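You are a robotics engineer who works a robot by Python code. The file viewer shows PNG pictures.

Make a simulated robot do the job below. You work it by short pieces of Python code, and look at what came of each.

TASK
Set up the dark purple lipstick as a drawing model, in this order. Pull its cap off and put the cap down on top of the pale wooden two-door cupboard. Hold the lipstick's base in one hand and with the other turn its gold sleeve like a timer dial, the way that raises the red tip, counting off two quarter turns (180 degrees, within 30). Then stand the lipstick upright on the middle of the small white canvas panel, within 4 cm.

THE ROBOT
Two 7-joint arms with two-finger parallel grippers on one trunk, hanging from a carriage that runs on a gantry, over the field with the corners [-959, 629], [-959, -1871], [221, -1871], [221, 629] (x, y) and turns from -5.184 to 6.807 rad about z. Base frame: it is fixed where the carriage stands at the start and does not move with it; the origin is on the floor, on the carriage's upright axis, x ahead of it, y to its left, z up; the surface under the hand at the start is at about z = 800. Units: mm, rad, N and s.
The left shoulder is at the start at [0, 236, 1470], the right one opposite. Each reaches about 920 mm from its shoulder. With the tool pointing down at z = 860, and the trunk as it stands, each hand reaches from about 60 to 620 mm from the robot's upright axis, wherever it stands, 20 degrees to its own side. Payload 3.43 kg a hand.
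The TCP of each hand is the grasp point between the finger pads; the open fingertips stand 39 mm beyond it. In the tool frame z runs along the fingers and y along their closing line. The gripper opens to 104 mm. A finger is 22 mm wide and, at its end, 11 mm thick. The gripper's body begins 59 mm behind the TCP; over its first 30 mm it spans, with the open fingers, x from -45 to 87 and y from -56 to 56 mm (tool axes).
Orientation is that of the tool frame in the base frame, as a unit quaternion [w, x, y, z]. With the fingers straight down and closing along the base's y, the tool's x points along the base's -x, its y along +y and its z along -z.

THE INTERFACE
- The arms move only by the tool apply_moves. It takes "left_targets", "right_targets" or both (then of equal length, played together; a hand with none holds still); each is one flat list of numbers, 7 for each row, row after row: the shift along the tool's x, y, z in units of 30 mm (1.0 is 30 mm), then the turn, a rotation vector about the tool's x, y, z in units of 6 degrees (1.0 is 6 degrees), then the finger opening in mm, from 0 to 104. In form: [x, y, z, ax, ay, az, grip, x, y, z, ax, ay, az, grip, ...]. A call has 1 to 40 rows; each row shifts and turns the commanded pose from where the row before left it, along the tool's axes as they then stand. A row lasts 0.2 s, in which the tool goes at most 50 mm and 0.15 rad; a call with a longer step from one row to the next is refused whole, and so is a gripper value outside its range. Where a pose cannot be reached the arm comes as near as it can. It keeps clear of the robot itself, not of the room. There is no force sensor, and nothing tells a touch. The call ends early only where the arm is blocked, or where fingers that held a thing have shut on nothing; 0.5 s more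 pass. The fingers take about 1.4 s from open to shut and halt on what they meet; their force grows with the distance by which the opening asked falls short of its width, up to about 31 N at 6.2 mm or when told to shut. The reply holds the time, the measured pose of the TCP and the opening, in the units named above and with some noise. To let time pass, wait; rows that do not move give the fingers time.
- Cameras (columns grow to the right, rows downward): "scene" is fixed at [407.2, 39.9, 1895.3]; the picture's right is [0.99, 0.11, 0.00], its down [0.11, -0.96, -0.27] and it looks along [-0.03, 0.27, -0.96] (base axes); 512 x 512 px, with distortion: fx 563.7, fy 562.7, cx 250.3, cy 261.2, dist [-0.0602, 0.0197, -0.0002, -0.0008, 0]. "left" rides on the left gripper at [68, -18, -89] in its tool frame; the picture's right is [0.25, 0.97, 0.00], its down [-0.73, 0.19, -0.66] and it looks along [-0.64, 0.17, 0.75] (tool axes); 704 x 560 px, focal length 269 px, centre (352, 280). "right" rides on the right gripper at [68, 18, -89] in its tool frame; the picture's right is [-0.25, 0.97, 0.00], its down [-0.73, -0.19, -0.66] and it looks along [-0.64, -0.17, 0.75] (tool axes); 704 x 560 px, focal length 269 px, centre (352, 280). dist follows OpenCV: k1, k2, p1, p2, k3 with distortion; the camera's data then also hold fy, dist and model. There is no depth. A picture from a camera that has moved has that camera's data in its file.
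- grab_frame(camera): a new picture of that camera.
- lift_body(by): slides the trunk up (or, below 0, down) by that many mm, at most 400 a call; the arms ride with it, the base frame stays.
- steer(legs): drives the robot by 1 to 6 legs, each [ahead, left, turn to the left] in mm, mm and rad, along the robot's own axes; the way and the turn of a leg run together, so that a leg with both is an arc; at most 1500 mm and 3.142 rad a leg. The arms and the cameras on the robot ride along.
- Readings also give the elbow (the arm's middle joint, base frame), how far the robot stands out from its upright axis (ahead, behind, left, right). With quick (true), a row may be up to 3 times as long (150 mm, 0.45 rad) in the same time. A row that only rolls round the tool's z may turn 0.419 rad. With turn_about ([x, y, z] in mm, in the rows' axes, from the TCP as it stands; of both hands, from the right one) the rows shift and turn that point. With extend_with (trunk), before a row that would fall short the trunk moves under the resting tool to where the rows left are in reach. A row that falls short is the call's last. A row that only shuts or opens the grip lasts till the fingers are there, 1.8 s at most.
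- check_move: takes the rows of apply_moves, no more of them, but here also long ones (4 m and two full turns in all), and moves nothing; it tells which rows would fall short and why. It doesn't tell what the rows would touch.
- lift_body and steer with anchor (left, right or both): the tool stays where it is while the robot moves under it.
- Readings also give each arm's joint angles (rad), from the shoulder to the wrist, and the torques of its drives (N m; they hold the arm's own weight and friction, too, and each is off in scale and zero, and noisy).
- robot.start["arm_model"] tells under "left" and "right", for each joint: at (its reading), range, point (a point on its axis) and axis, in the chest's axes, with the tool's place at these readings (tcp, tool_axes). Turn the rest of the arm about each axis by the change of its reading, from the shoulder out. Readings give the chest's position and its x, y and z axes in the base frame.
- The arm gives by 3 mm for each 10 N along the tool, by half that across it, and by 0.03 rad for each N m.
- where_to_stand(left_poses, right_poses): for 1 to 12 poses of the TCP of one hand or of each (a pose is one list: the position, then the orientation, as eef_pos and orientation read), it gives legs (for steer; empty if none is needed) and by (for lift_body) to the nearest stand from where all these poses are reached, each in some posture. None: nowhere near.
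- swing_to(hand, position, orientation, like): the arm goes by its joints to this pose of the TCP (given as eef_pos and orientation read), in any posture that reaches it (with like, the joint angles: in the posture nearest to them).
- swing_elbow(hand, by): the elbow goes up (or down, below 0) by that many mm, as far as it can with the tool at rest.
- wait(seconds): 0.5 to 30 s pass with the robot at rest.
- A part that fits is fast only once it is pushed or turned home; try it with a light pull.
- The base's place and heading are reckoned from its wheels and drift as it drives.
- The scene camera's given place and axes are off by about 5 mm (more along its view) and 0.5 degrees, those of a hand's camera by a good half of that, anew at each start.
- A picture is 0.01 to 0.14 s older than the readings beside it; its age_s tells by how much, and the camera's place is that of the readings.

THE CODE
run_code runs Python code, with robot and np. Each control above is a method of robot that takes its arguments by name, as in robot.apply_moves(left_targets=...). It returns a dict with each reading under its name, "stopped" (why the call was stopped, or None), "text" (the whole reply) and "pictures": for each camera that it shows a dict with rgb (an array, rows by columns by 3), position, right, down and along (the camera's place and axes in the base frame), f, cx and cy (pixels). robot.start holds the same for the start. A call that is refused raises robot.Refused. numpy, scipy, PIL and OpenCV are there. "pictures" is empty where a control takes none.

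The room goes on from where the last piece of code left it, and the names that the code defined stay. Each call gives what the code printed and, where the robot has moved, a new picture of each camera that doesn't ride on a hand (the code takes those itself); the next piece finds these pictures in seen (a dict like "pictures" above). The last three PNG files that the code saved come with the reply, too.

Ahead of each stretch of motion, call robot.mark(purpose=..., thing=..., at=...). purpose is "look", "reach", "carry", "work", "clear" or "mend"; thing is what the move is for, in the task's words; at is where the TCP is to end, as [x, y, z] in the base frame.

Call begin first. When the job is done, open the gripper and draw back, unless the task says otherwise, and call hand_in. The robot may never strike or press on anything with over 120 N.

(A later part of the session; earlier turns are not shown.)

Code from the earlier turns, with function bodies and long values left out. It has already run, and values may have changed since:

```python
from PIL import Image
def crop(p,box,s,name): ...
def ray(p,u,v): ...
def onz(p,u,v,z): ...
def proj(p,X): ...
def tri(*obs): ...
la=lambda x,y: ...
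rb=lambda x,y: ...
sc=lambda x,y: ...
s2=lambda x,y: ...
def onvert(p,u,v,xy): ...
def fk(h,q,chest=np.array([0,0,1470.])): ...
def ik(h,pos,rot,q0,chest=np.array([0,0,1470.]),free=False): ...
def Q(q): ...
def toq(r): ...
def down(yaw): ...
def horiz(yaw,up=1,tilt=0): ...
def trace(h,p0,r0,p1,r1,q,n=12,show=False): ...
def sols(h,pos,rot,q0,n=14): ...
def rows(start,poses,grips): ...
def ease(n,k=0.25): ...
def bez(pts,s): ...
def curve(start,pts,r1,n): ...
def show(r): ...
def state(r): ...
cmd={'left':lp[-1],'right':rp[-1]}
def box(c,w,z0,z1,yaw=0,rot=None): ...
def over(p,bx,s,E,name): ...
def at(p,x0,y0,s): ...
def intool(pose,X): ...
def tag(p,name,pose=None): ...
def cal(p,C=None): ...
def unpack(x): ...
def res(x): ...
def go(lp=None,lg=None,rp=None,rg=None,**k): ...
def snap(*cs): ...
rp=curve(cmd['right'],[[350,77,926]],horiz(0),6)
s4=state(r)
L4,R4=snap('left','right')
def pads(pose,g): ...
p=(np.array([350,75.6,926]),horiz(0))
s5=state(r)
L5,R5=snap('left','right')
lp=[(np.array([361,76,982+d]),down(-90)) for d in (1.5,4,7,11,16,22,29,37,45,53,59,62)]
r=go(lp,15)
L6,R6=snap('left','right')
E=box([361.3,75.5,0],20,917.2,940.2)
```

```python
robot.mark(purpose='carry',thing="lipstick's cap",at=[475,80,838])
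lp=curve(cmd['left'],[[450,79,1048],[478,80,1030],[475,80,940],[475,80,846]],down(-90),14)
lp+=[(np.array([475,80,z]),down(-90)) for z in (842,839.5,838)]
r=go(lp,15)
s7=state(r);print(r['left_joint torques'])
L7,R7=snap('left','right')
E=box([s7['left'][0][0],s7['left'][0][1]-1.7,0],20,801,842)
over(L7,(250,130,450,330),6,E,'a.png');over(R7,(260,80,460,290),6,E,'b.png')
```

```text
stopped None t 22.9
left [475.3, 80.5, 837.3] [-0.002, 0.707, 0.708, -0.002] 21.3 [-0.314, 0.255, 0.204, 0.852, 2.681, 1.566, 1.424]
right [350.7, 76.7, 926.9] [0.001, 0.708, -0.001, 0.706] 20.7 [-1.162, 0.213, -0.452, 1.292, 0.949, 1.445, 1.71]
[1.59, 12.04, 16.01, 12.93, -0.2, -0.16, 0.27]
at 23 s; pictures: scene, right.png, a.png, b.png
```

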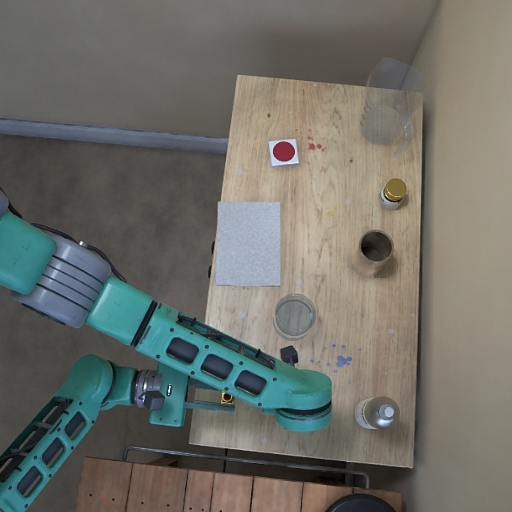

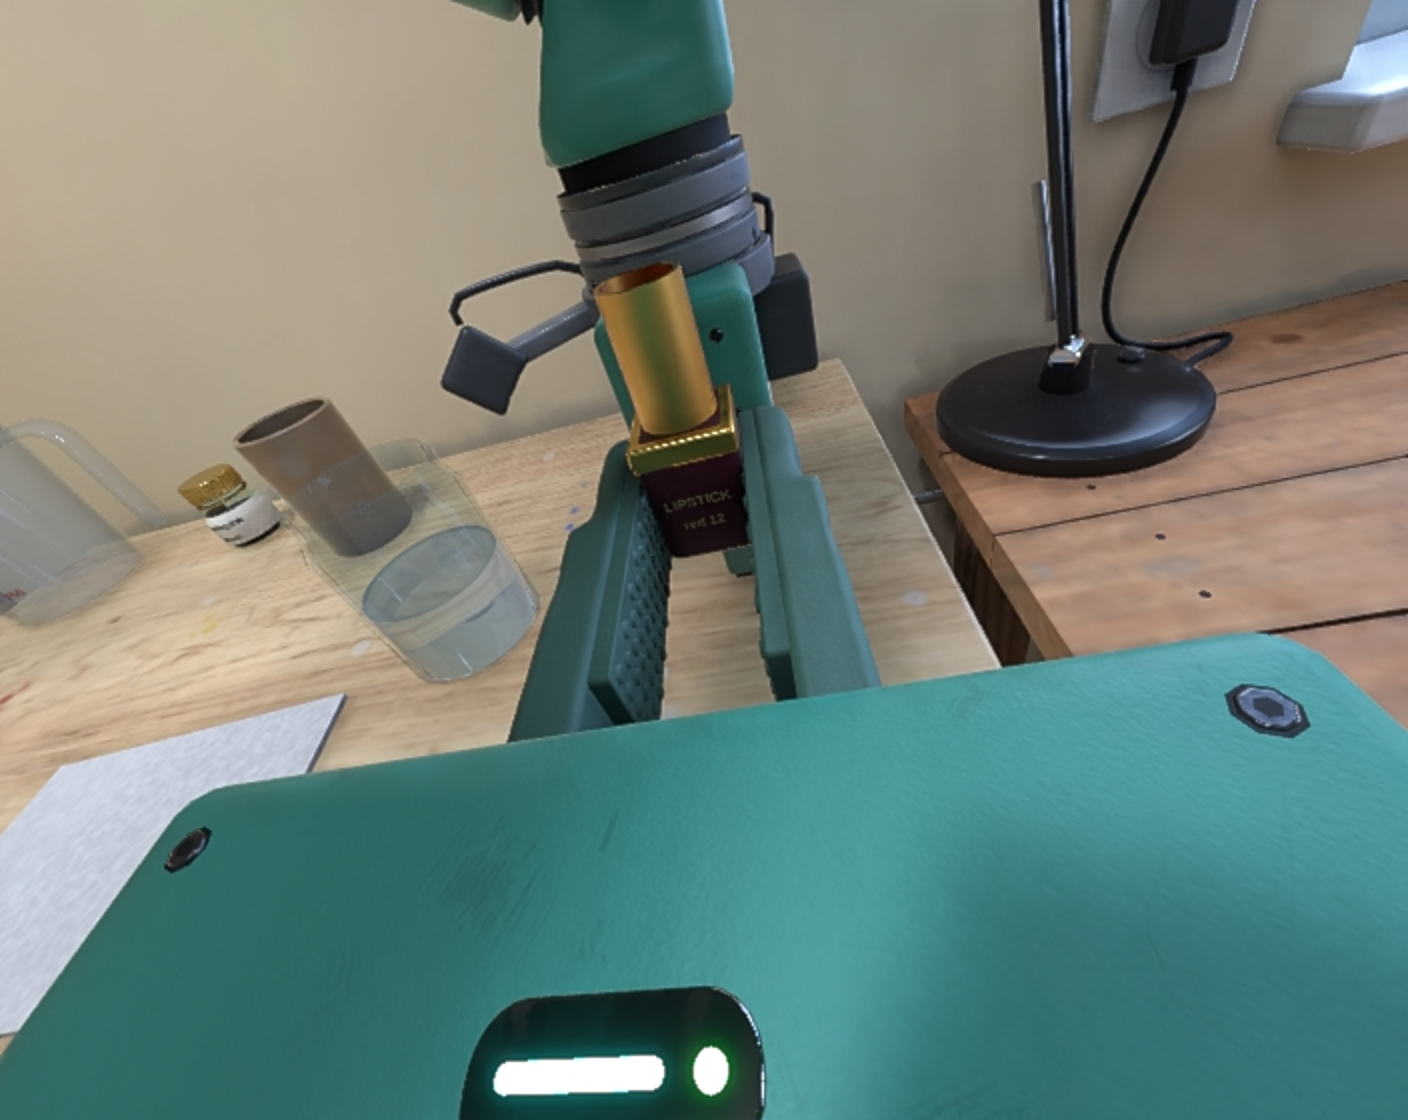

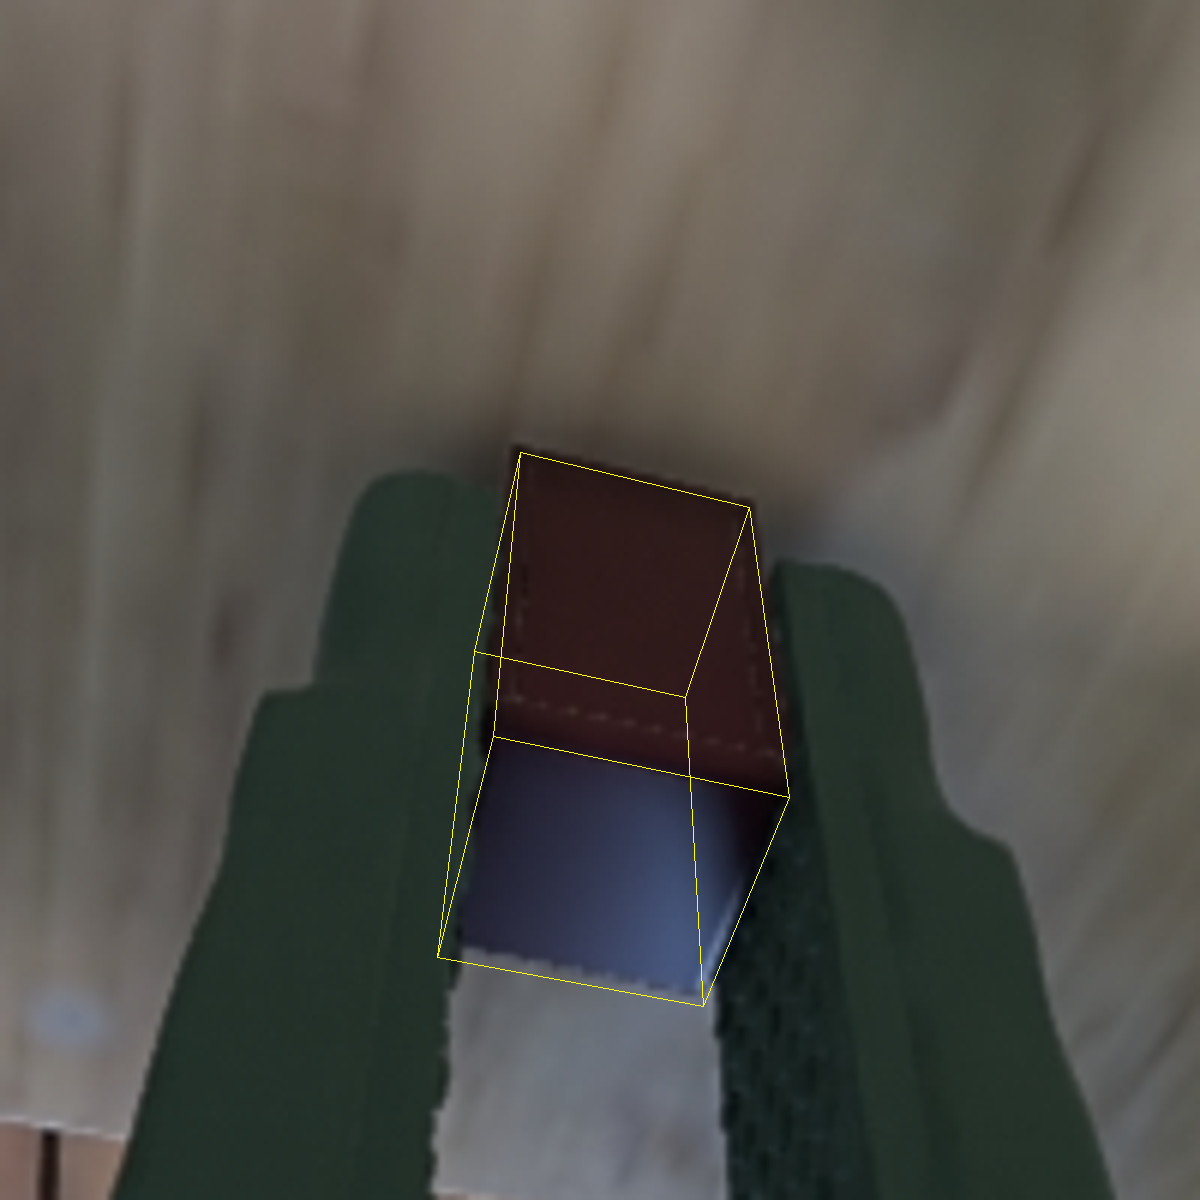

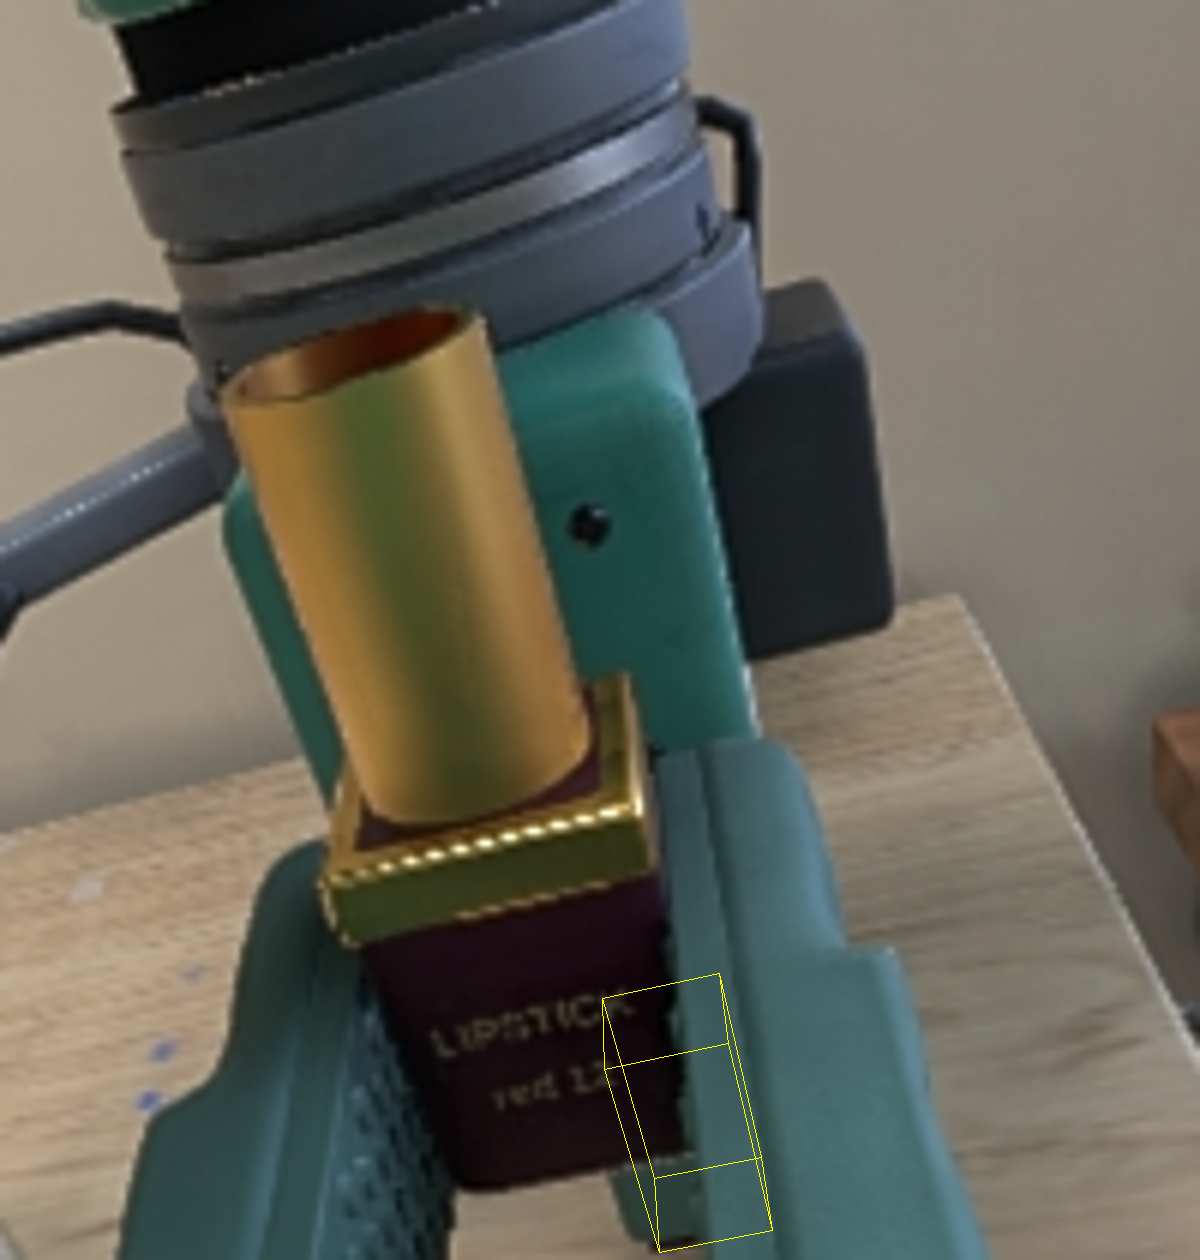

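```python
robot.mark(purpose='clear',thing="lipstick's cap",at=[475,80,900])
lp=[cmd['left']]+[(np.array([475,80,z]),down(-90)) for z in (845,860,880,900)]
r=go(lp,38)
robot.mark(purpose='reach',thing='gold sleeve',at=[361,76,976])
lp=curve(cmd['left'],[[475,80,1000],[455,79,1045],[365,76,1040],[361.5,75.5,1016]],down(-145),13)
r=go(lp,38)
s8=state(r);print(r['text'])
L8,R8=snap('left','right')
def circ(c,rad,n=24):
    P_=[np.array(c)+[rad*np.cos(t),rad*np.sin(t),0] for t in np.linspace(0,2*np.pi,n+1)];return list(zip(P_,P_[1:]))
E=box([361.3,75.8,0],21,940,944.5)+circ([361.3,75.8,973],7.7)+pads(s8['left'],r['left_grip_width'])
over(L8,(270,130,450,310),7,E,'a.png');over(R8,(230,40,430,260),6,E,'b.png')
```

```text
stopped None t 25.1
left [472.2, 80.0, 899.6] [-0.001, 0.707, 0.708, -0.001] 38.0 [-0.318, 0.122, 0.344, 1.028, 2.578, 1.806, 1.325]
right [350.4, 76.7, 926.9] [0.002, 0.708, -0.001, 0.706] 20.7 [-1.162, 0.213, -0.452, 1.292, 0.949, 1.443, 1.71]
stopped None t 27.9
left [360.4, 77.1, 1015.1] [0.0, 0.954, 0.3, 0.001] 38.0 [-0.415, -0.428, 0.738, 1.491, 2.325, 2.26, 0.209]
right [350.5, 76.8, 926.9] [0.001, 0.708, -0.001, 0.706] 20.7 [-1.162, 0.213, -0.452, 1.292, 0.949, 1.443, 1.71]
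t: 27.9
left_eef_pos: [360.4, 77.1, 1015.1]
left_orientation: [0.0, 0.954, 0.3, 0.001]
left_grip_width: 38.0
left_joint angles: [-0.415, -0.428, 0.738, 1.491, 2.325, 2.26, 0.209]
left_joint torques: [0.89, 6.89, 15.72, 13.05, -0.14, -0.18, 0.21]
left_elbow: [18.6, 228.2, 1179.9]
right_eef_pos: [350.5, 76.8, 926.9]
right_orientation: [0.001, 0.708, -0.001, 0.706]
right_grip_width: 20.7
right_joint angles: [-1.162, 0.213, -0.452, 1.292, 0.949, 1.443, 1.71]
right_joint torques: [1.76, 8.34, 8.28, 5.72, -1.15, 0.2, 0.01]
right_elbow: [13.0, -206.9, 1146.8]
left joints allow a turn about the tool's z of: [3.316, -2.793]
trunk travel left (down, up): [-483.0, 157.0]
robot x, y, heading: [1.0, -1.0, 0.001]
stands out: [430.0, 145.0, 338.0, 329.0]
chest position: [0.3, 1.3, 1470.0]
chest axes: [[1.0, 0.0, 0.0], [0.0, 1.0, 0.0001], [0.0, -0.0001, 1.0]]
at 28 s; pictures: scene, right.png, a.png, b.png
```

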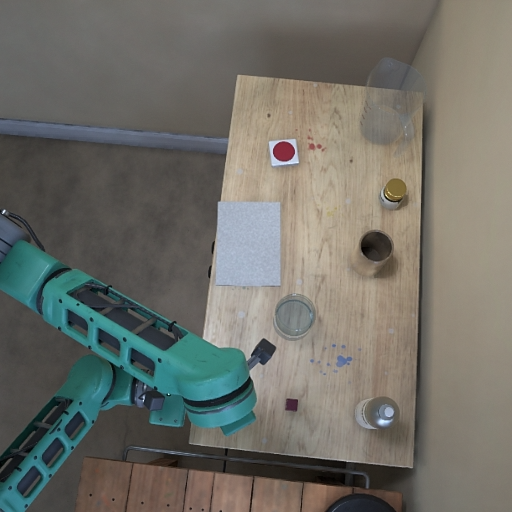

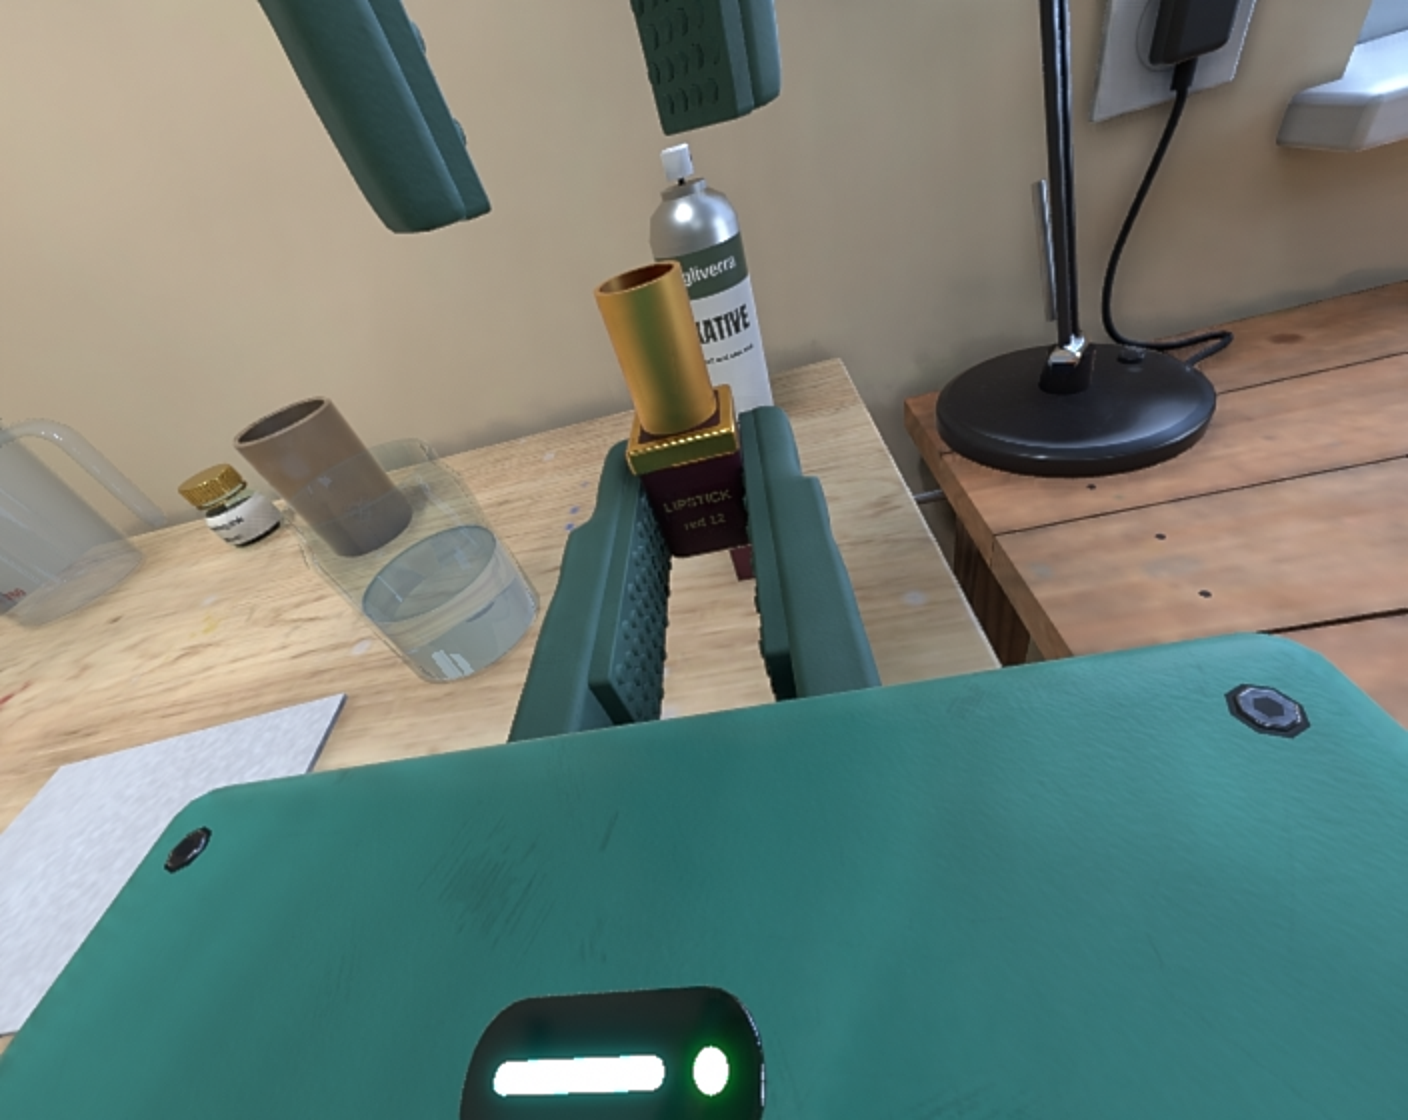

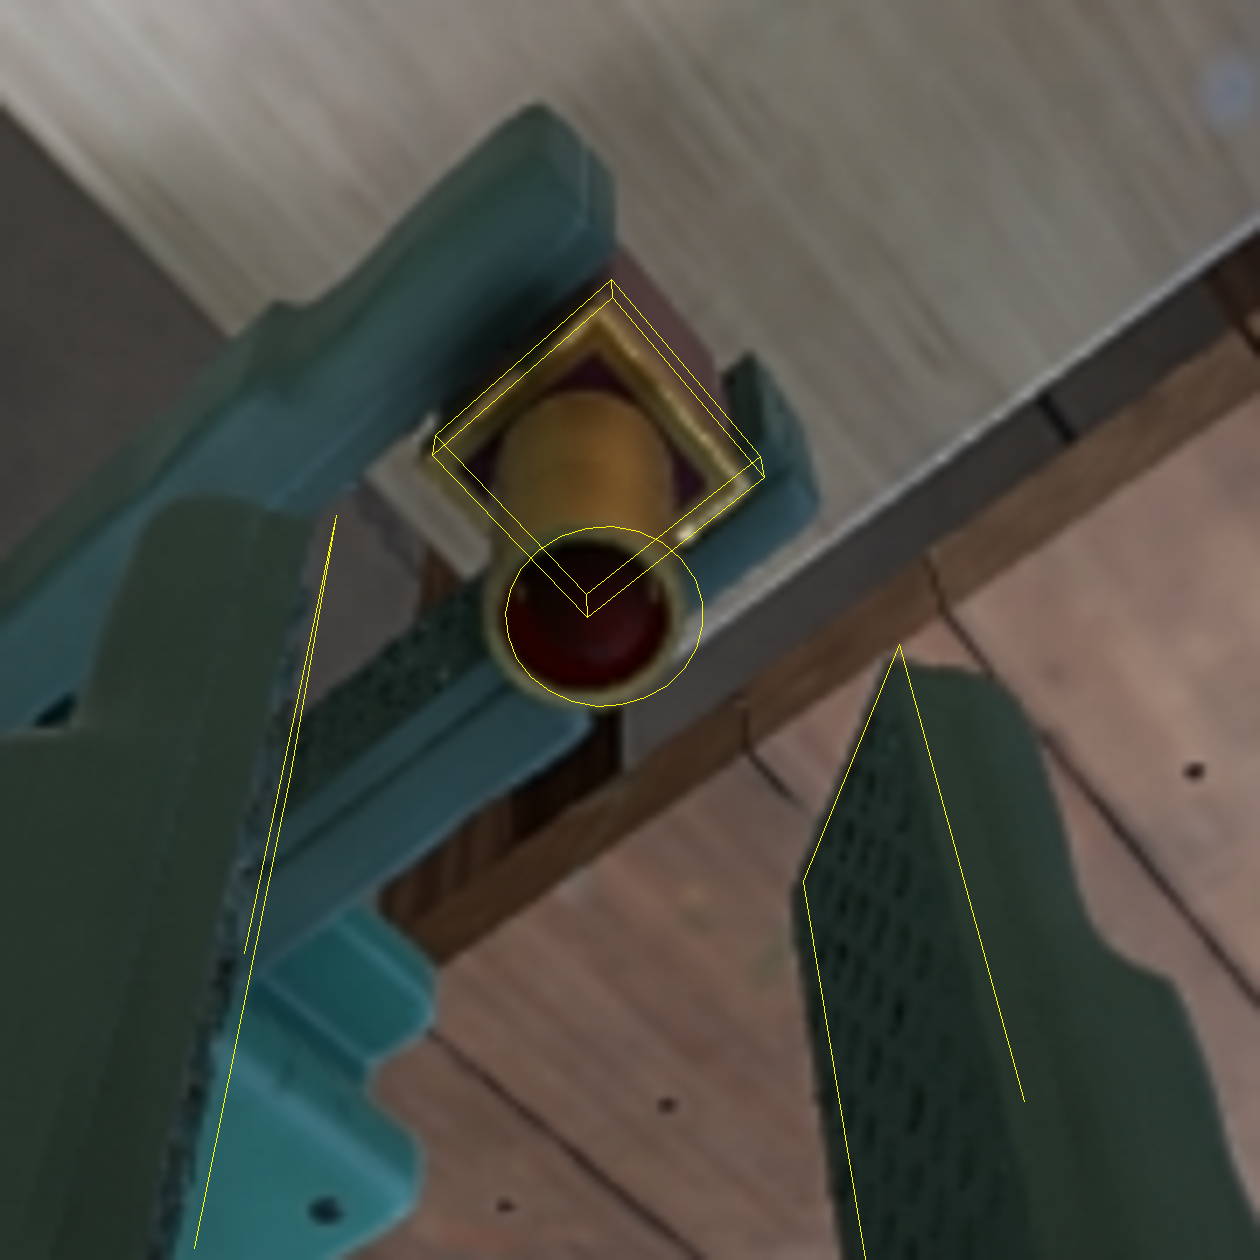

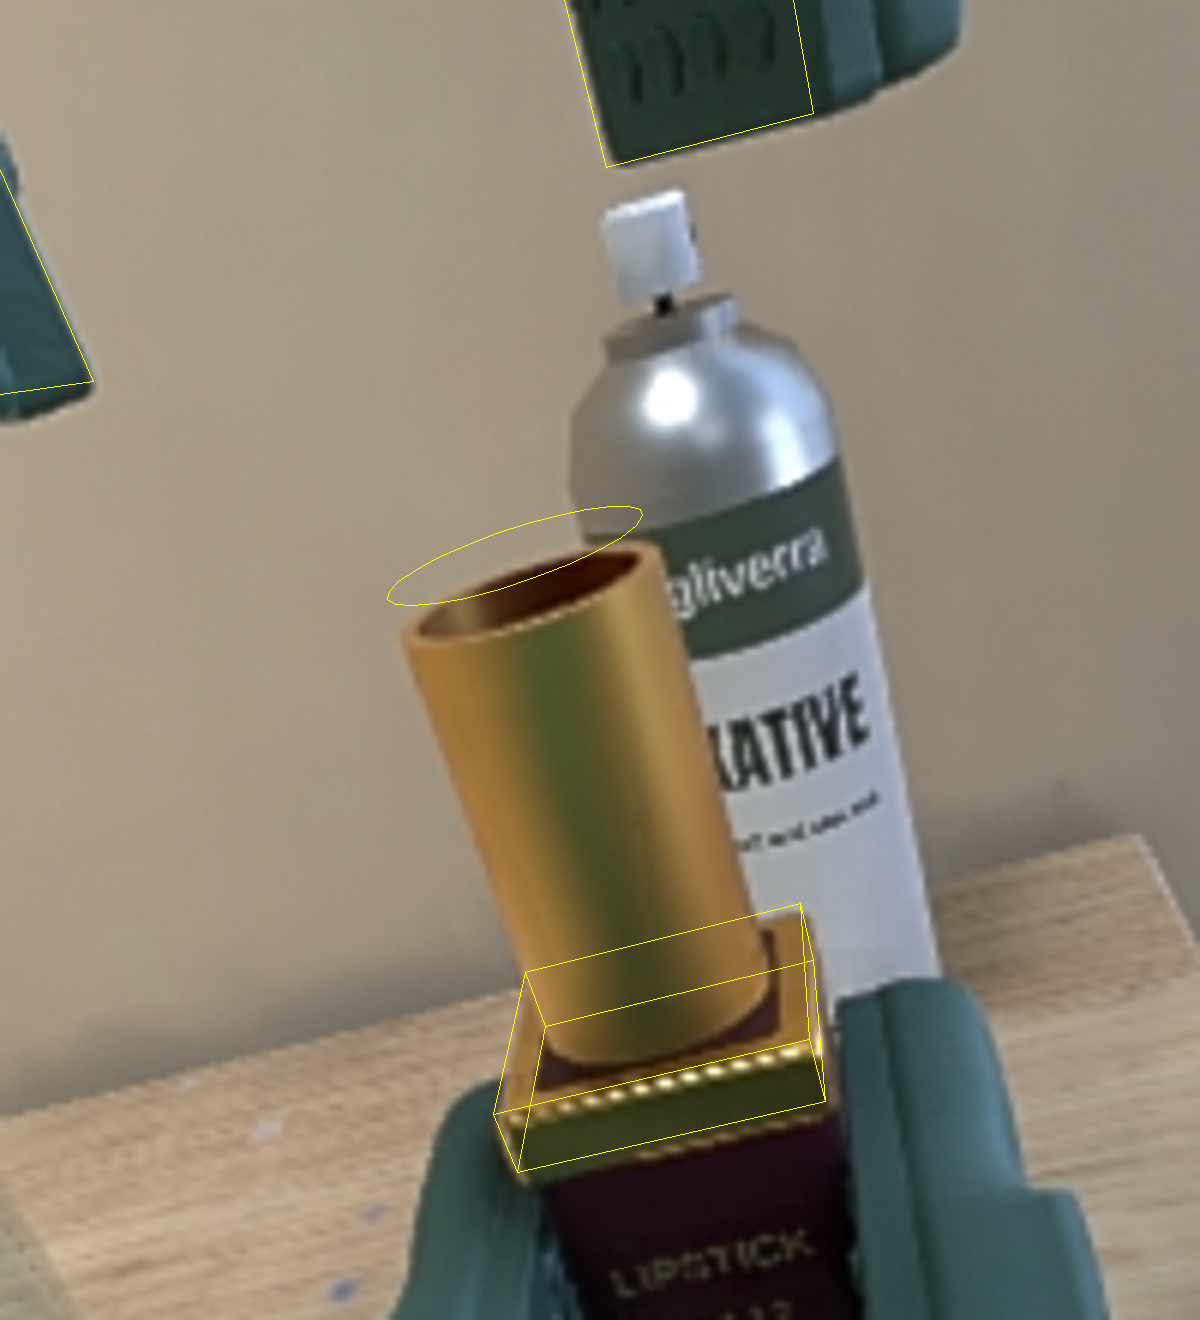

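```python
print(tri(at(L8,270,130,7)(585,616),at(R8,230,40,6)(531,593)))
lp=curve(cmd['left'],[[361.3,74.7,975]],down(-145),5)
r=go(lp,[38,34,28,28,28])
s9=state(r);print(r['left_joint torques'])
L9,R9=snap('left','right')
tp=s9['left'][0]
E=circ([tp[0],tp[1],970.4],7.7)+pads(s9['left'],r['left_grip_width'])
over(L9,(270,130,450,310),7,E,'a.png');over(R9,(230,40,430,260),6,E,'b.png')
```

```text
(array([359.7,  75.7, 971. ]), [0.4, 0.4])
stopped None t 29.4
left [360.3, 75.7, 975.2] [0.0, 0.954, 0.301, 0.0] 27.9 [-0.419, -0.389, 0.649, 1.452, 2.412, 2.121, 0.3]
right [350.5, 76.7, 926.9] [0.001, 0.708, 0.0, 0.706] 20.7 [-1.162, 0.213, -0.452, 1.292, 0.949, 1.443, 1.71]
[1.19, 6.34, 15.57, 13.29, -0.32, -0.23, 0.21]
at 29 s; pictures: scene, right.png, a.png, b.png
```

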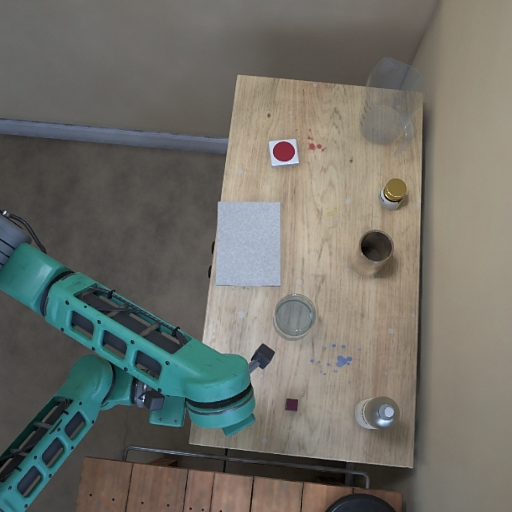

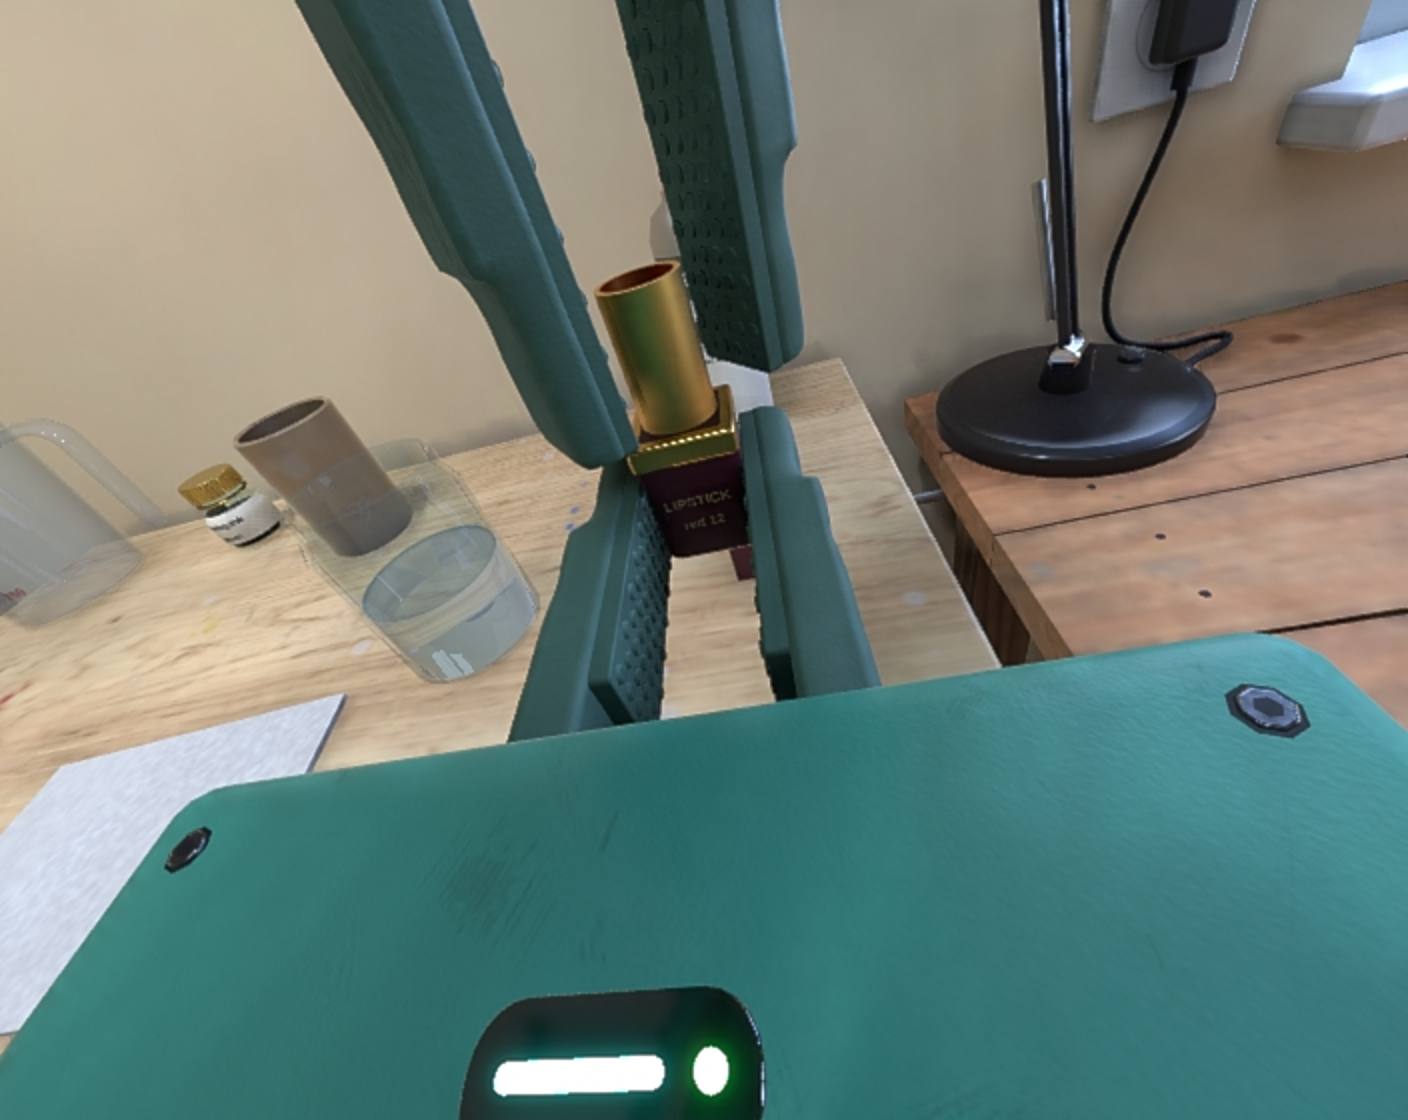

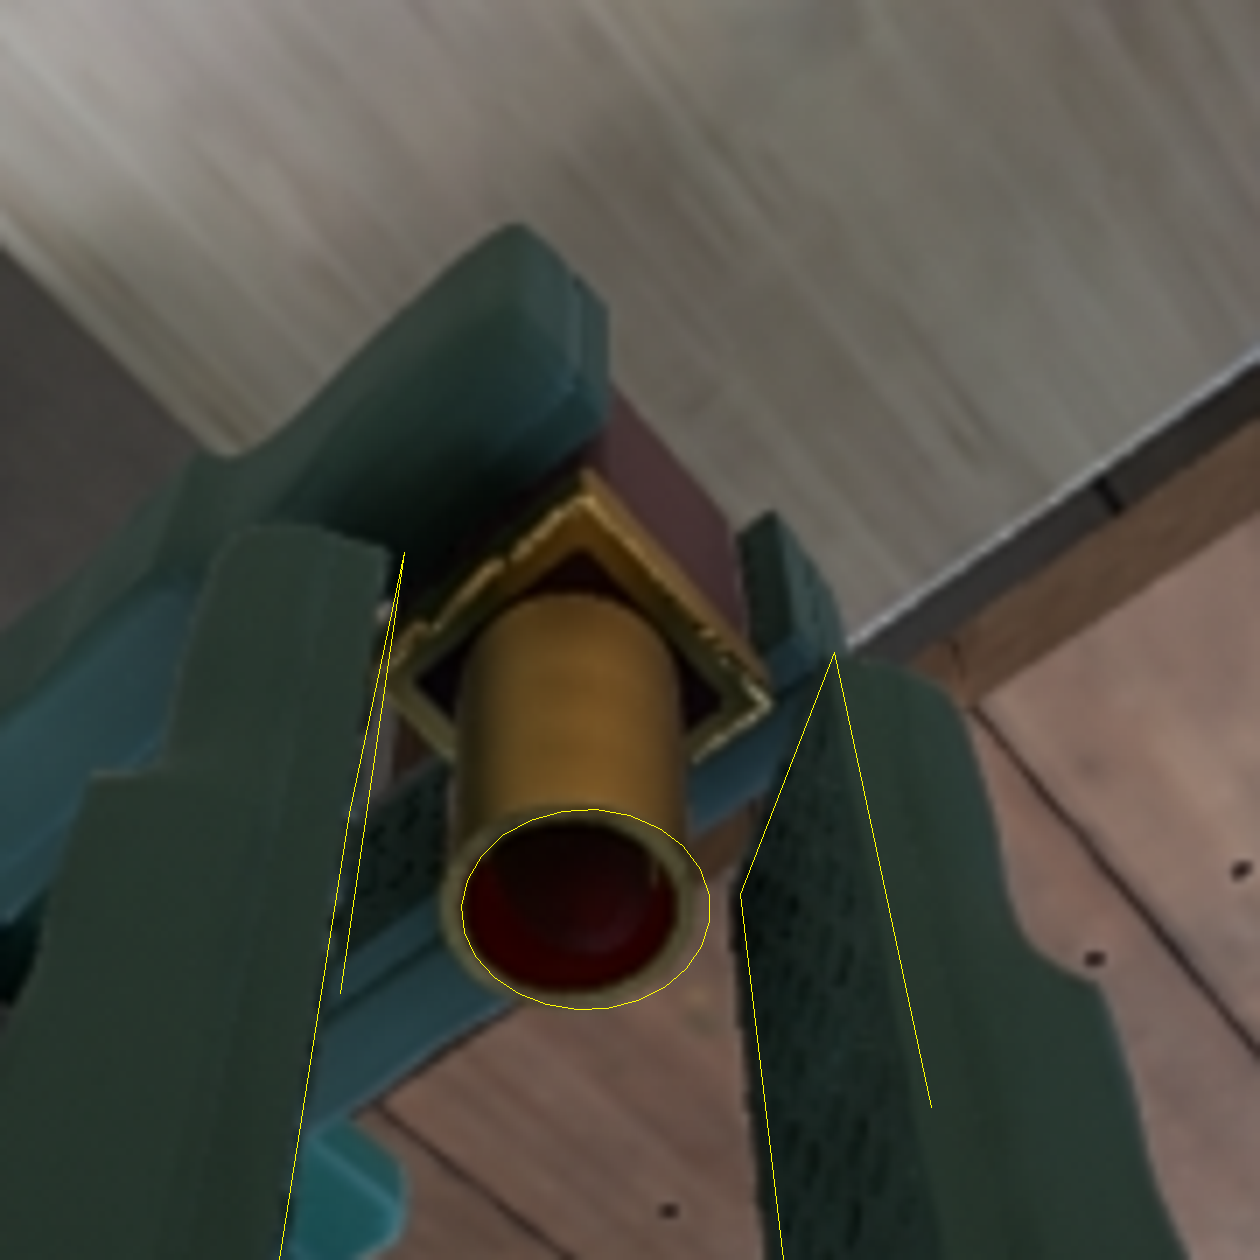

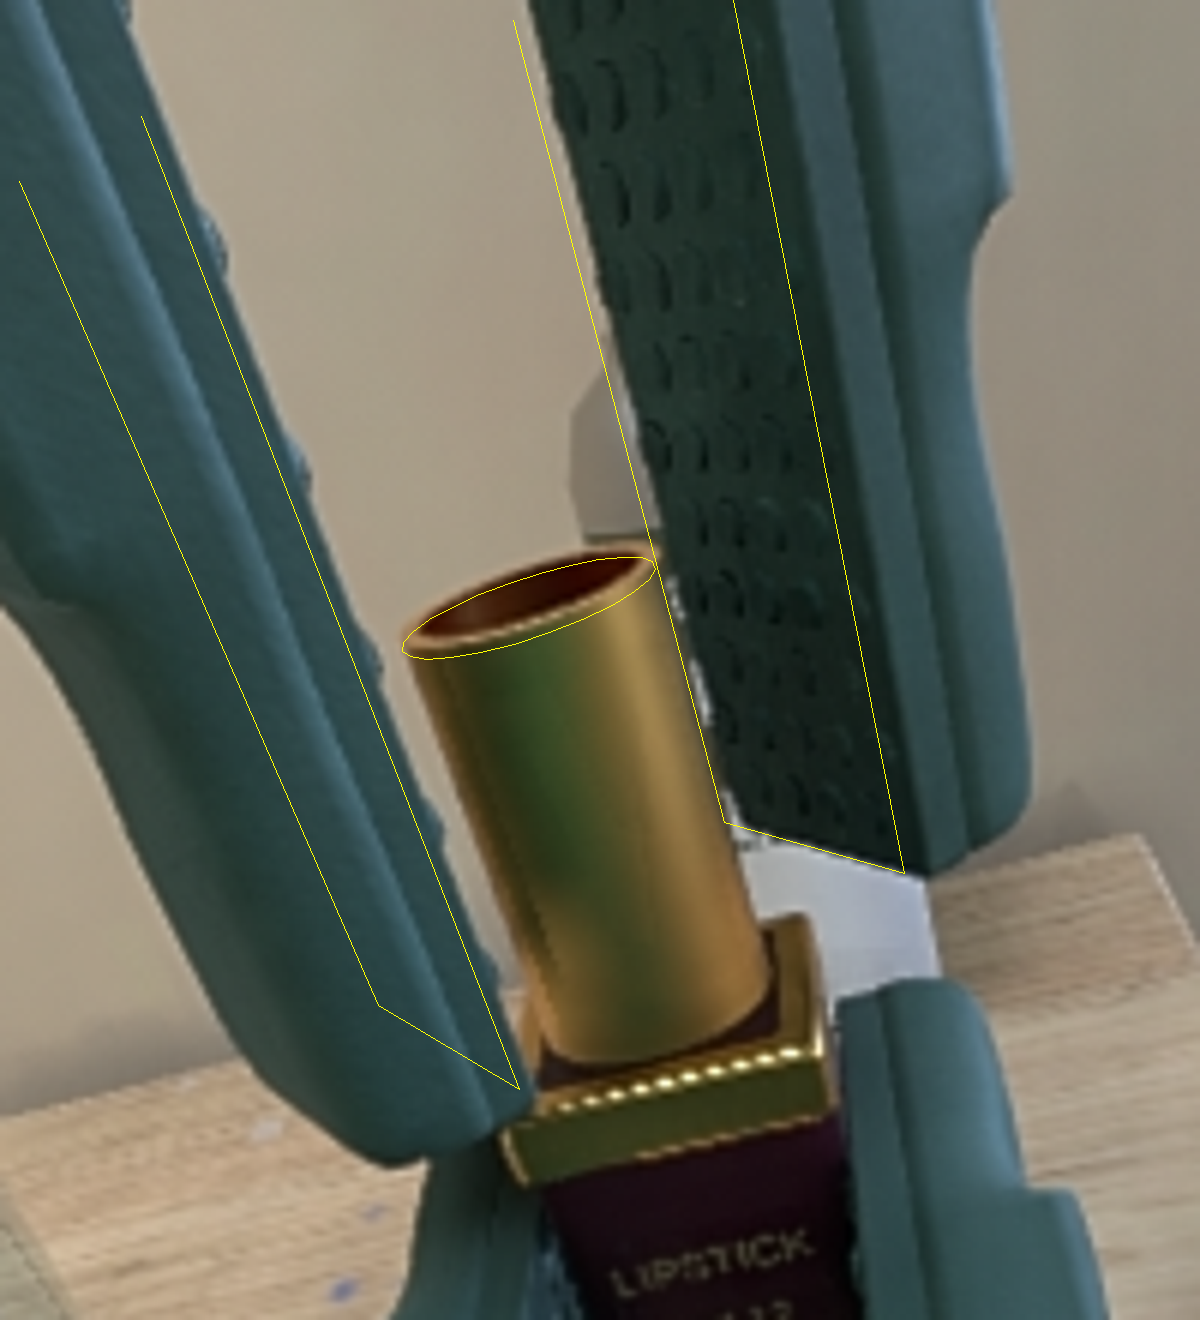

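```python
G=13.2
r=go([cmd['left']],G);print(r['left_joint torques'],r['right_joint torques'])
log=[]
def rec(a_,r):
    l,rr=snap('left','right');log.append((a_,r,l,rr))
def strip(idx,name,which=2,bx=(322,225,382,285),s=9,gain=2.2):
    ims=[np.array(Image.fromarray(np.clip(log[i][which]['rgb']*gain,0,255).astype(np.uint8)).crop(bx).resize(((bx[2]-bx[0])*s,(bx[3]-bx[1])*s),Image.BICUBIC)) for i in idx]
    Image.fromarray(np.hstack(ims)).save(name)
rec(0,r)
C0=cmd['left'][0].copy()
robot.mark(purpose='work',thing='gold sleeve',at=[361,75,975])
r=go([(C0,down(-145-a_)) for a_ in (4,9,14,18)],G);print(r['left_joint torques'],r['right_joint torques'])
rec(18,r)
strip([0,1],'a.png',s=11);strip([0,1],'b.png',3,(270,100,390,290),5,1.3)
```

```text
stopped None t 30.1
left [360.2, 75.7, 975.0] [0.0, 0.954, 0.3, -0.001] 15.2 [-0.419, -0.389, 0.649, 1.452, 2.412, 2.119, 0.3]
right [350.6, 76.6, 926.9] [0.002, 0.708, -0.002, 0.706] 20.7 [-1.162, 0.213, -0.452, 1.292, 0.949, 1.445, 1.71]
[1.47, 7.1, 15.35, 13.54, -0.36, -0.1, 0.16] [1.86, 8.51, 8.29, 5.53, -1.17, 0.18, -0.03]
stopped None t 31.4
left [360.1, 75.3, 974.9] [-0.003, 0.989, 0.148, 0.0] 15.5 [-0.421, -0.401, 0.675, 1.433, 2.414, 2.114, -0.007]
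right [351.4, 75.0, 925.3] [0.002, 0.709, -0.003, 0.705] 20.7 [-1.161, 0.213, -0.452, 1.293, 0.951, 1.443, 1.71]
[1.11, 7.55, 16.37, 14.09, 0.17, -0.22, 0.22] [0.95, 8.53, 8.69, 6.01, -1.39, -0.44, -0.02]
at 31 s; pictures: scene, right.png, a.png, b.png
```

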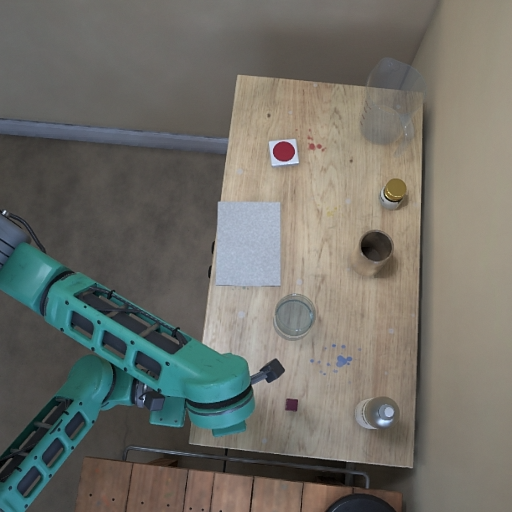

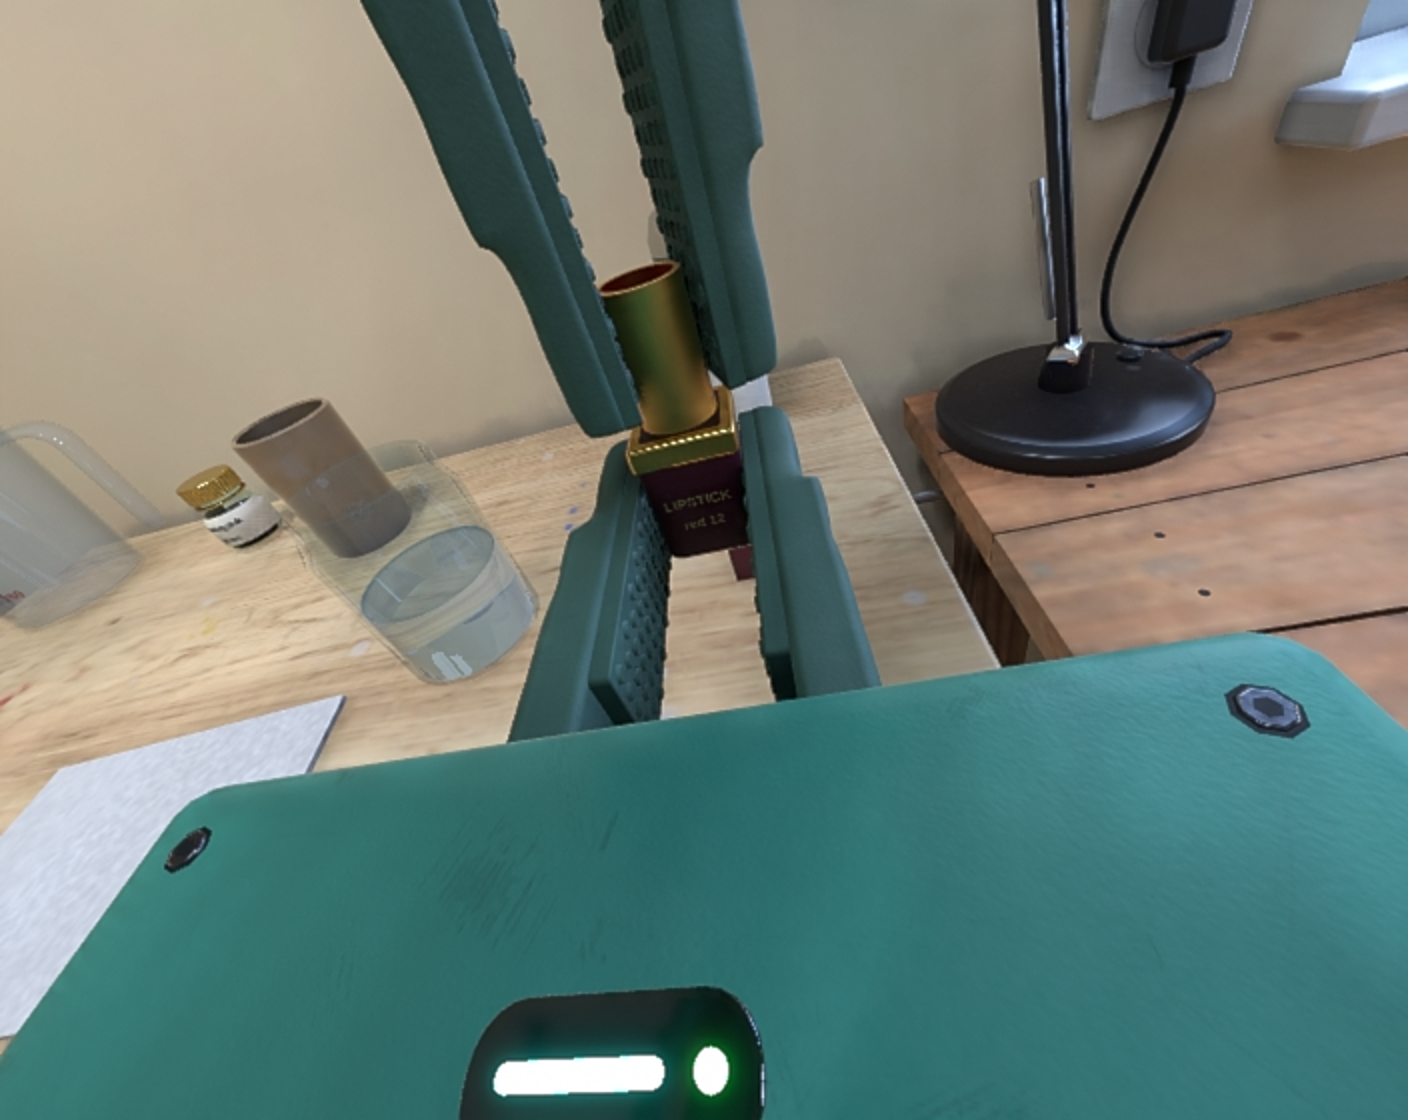

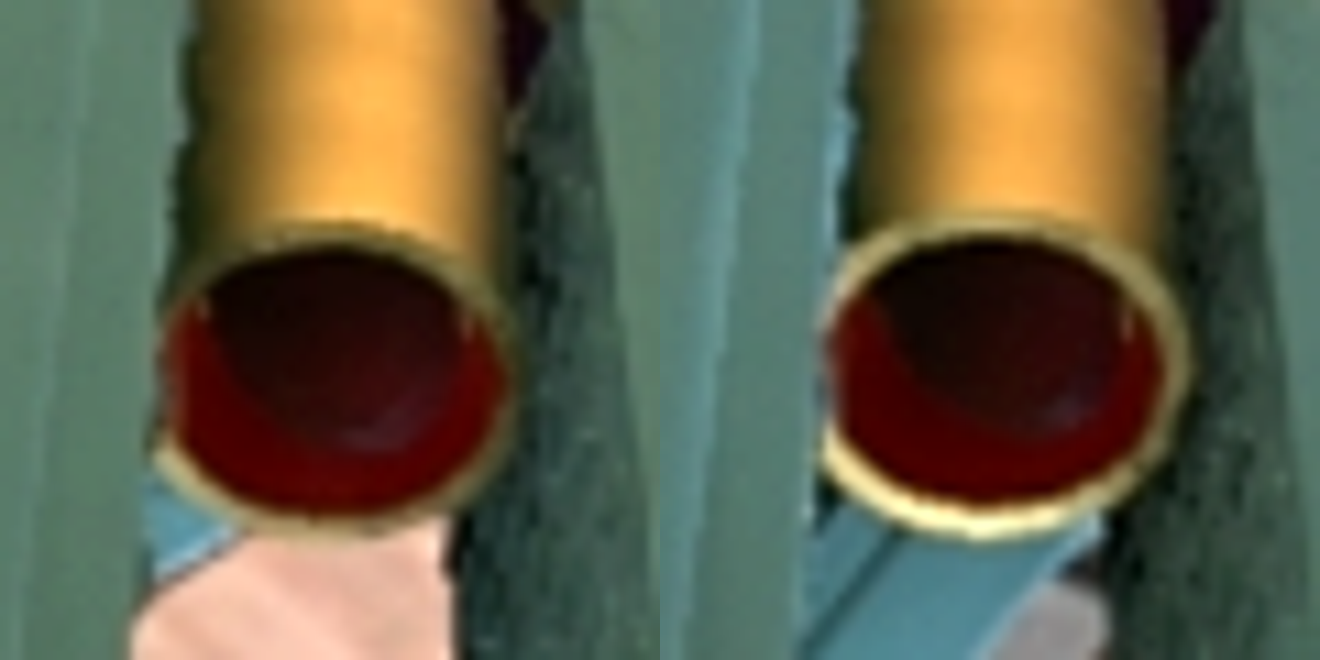

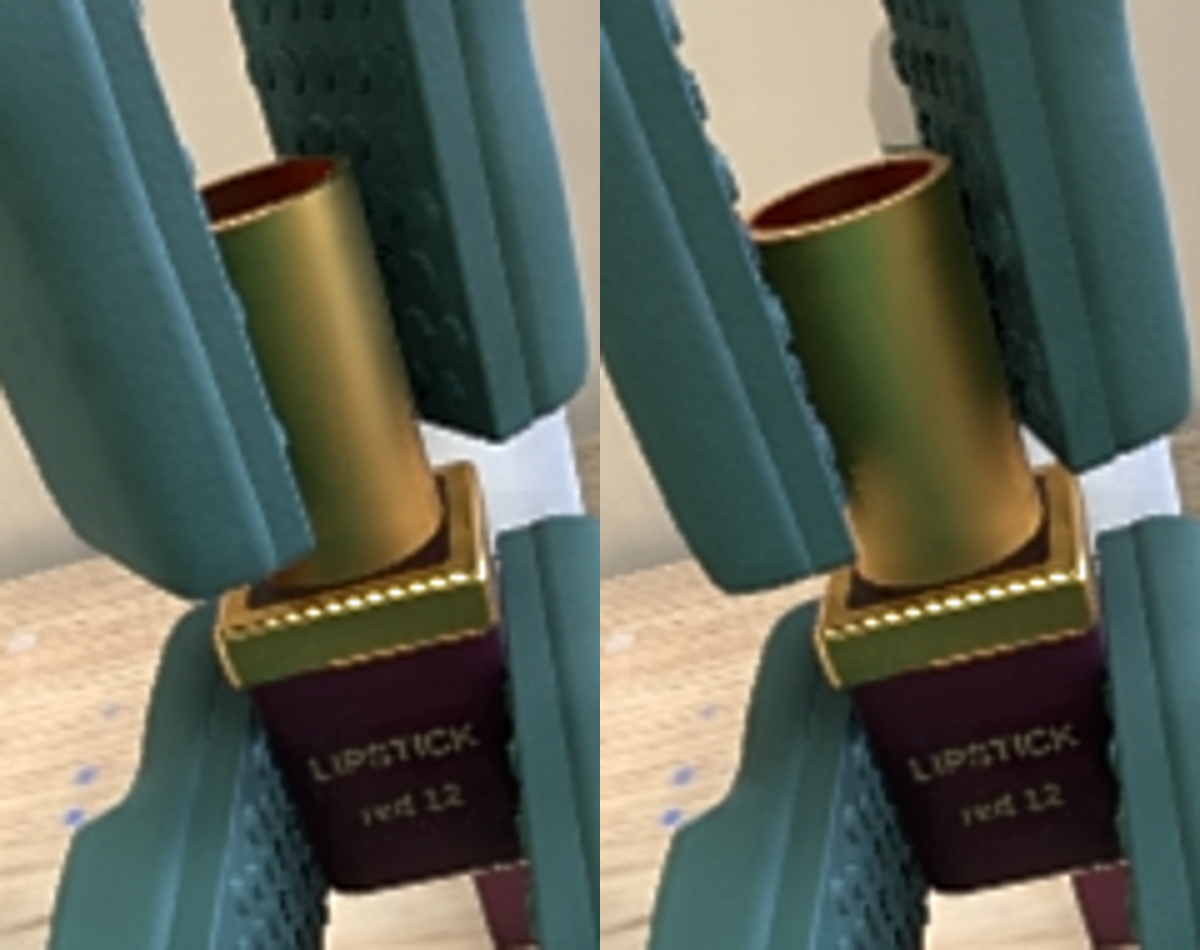

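```python
def tiles(ps,bxs,s,name,gam=.6,cols=2):
    ims=[np.array(Image.fromarray((255*(p['rgb']/255.)**gam).astype(np.uint8)).crop(bx).resize(((bx[2]-bx[0])*s,(bx[3]-bx[1])*s),Image.BICUBIC)) for p,bx in zip(ps,bxs)]
    Image.fromarray(np.vstack([np.hstack(ims[i:i+cols]) for i in range(0,len(ims),cols)])).save(name)
tiles([R8,R9,log[0][3],log[1][3]],[(294,124,346,154)]*4,13,'a.png')
tiles([L6,L8,log[0][2],log[1][2]],[(332,175,376,219),(332,196,376,240),(330,238,374,282),(330,238,374,282)],14,'b.png',.45)
```

```text
at 31 s; pictures: a.png, b.png
```

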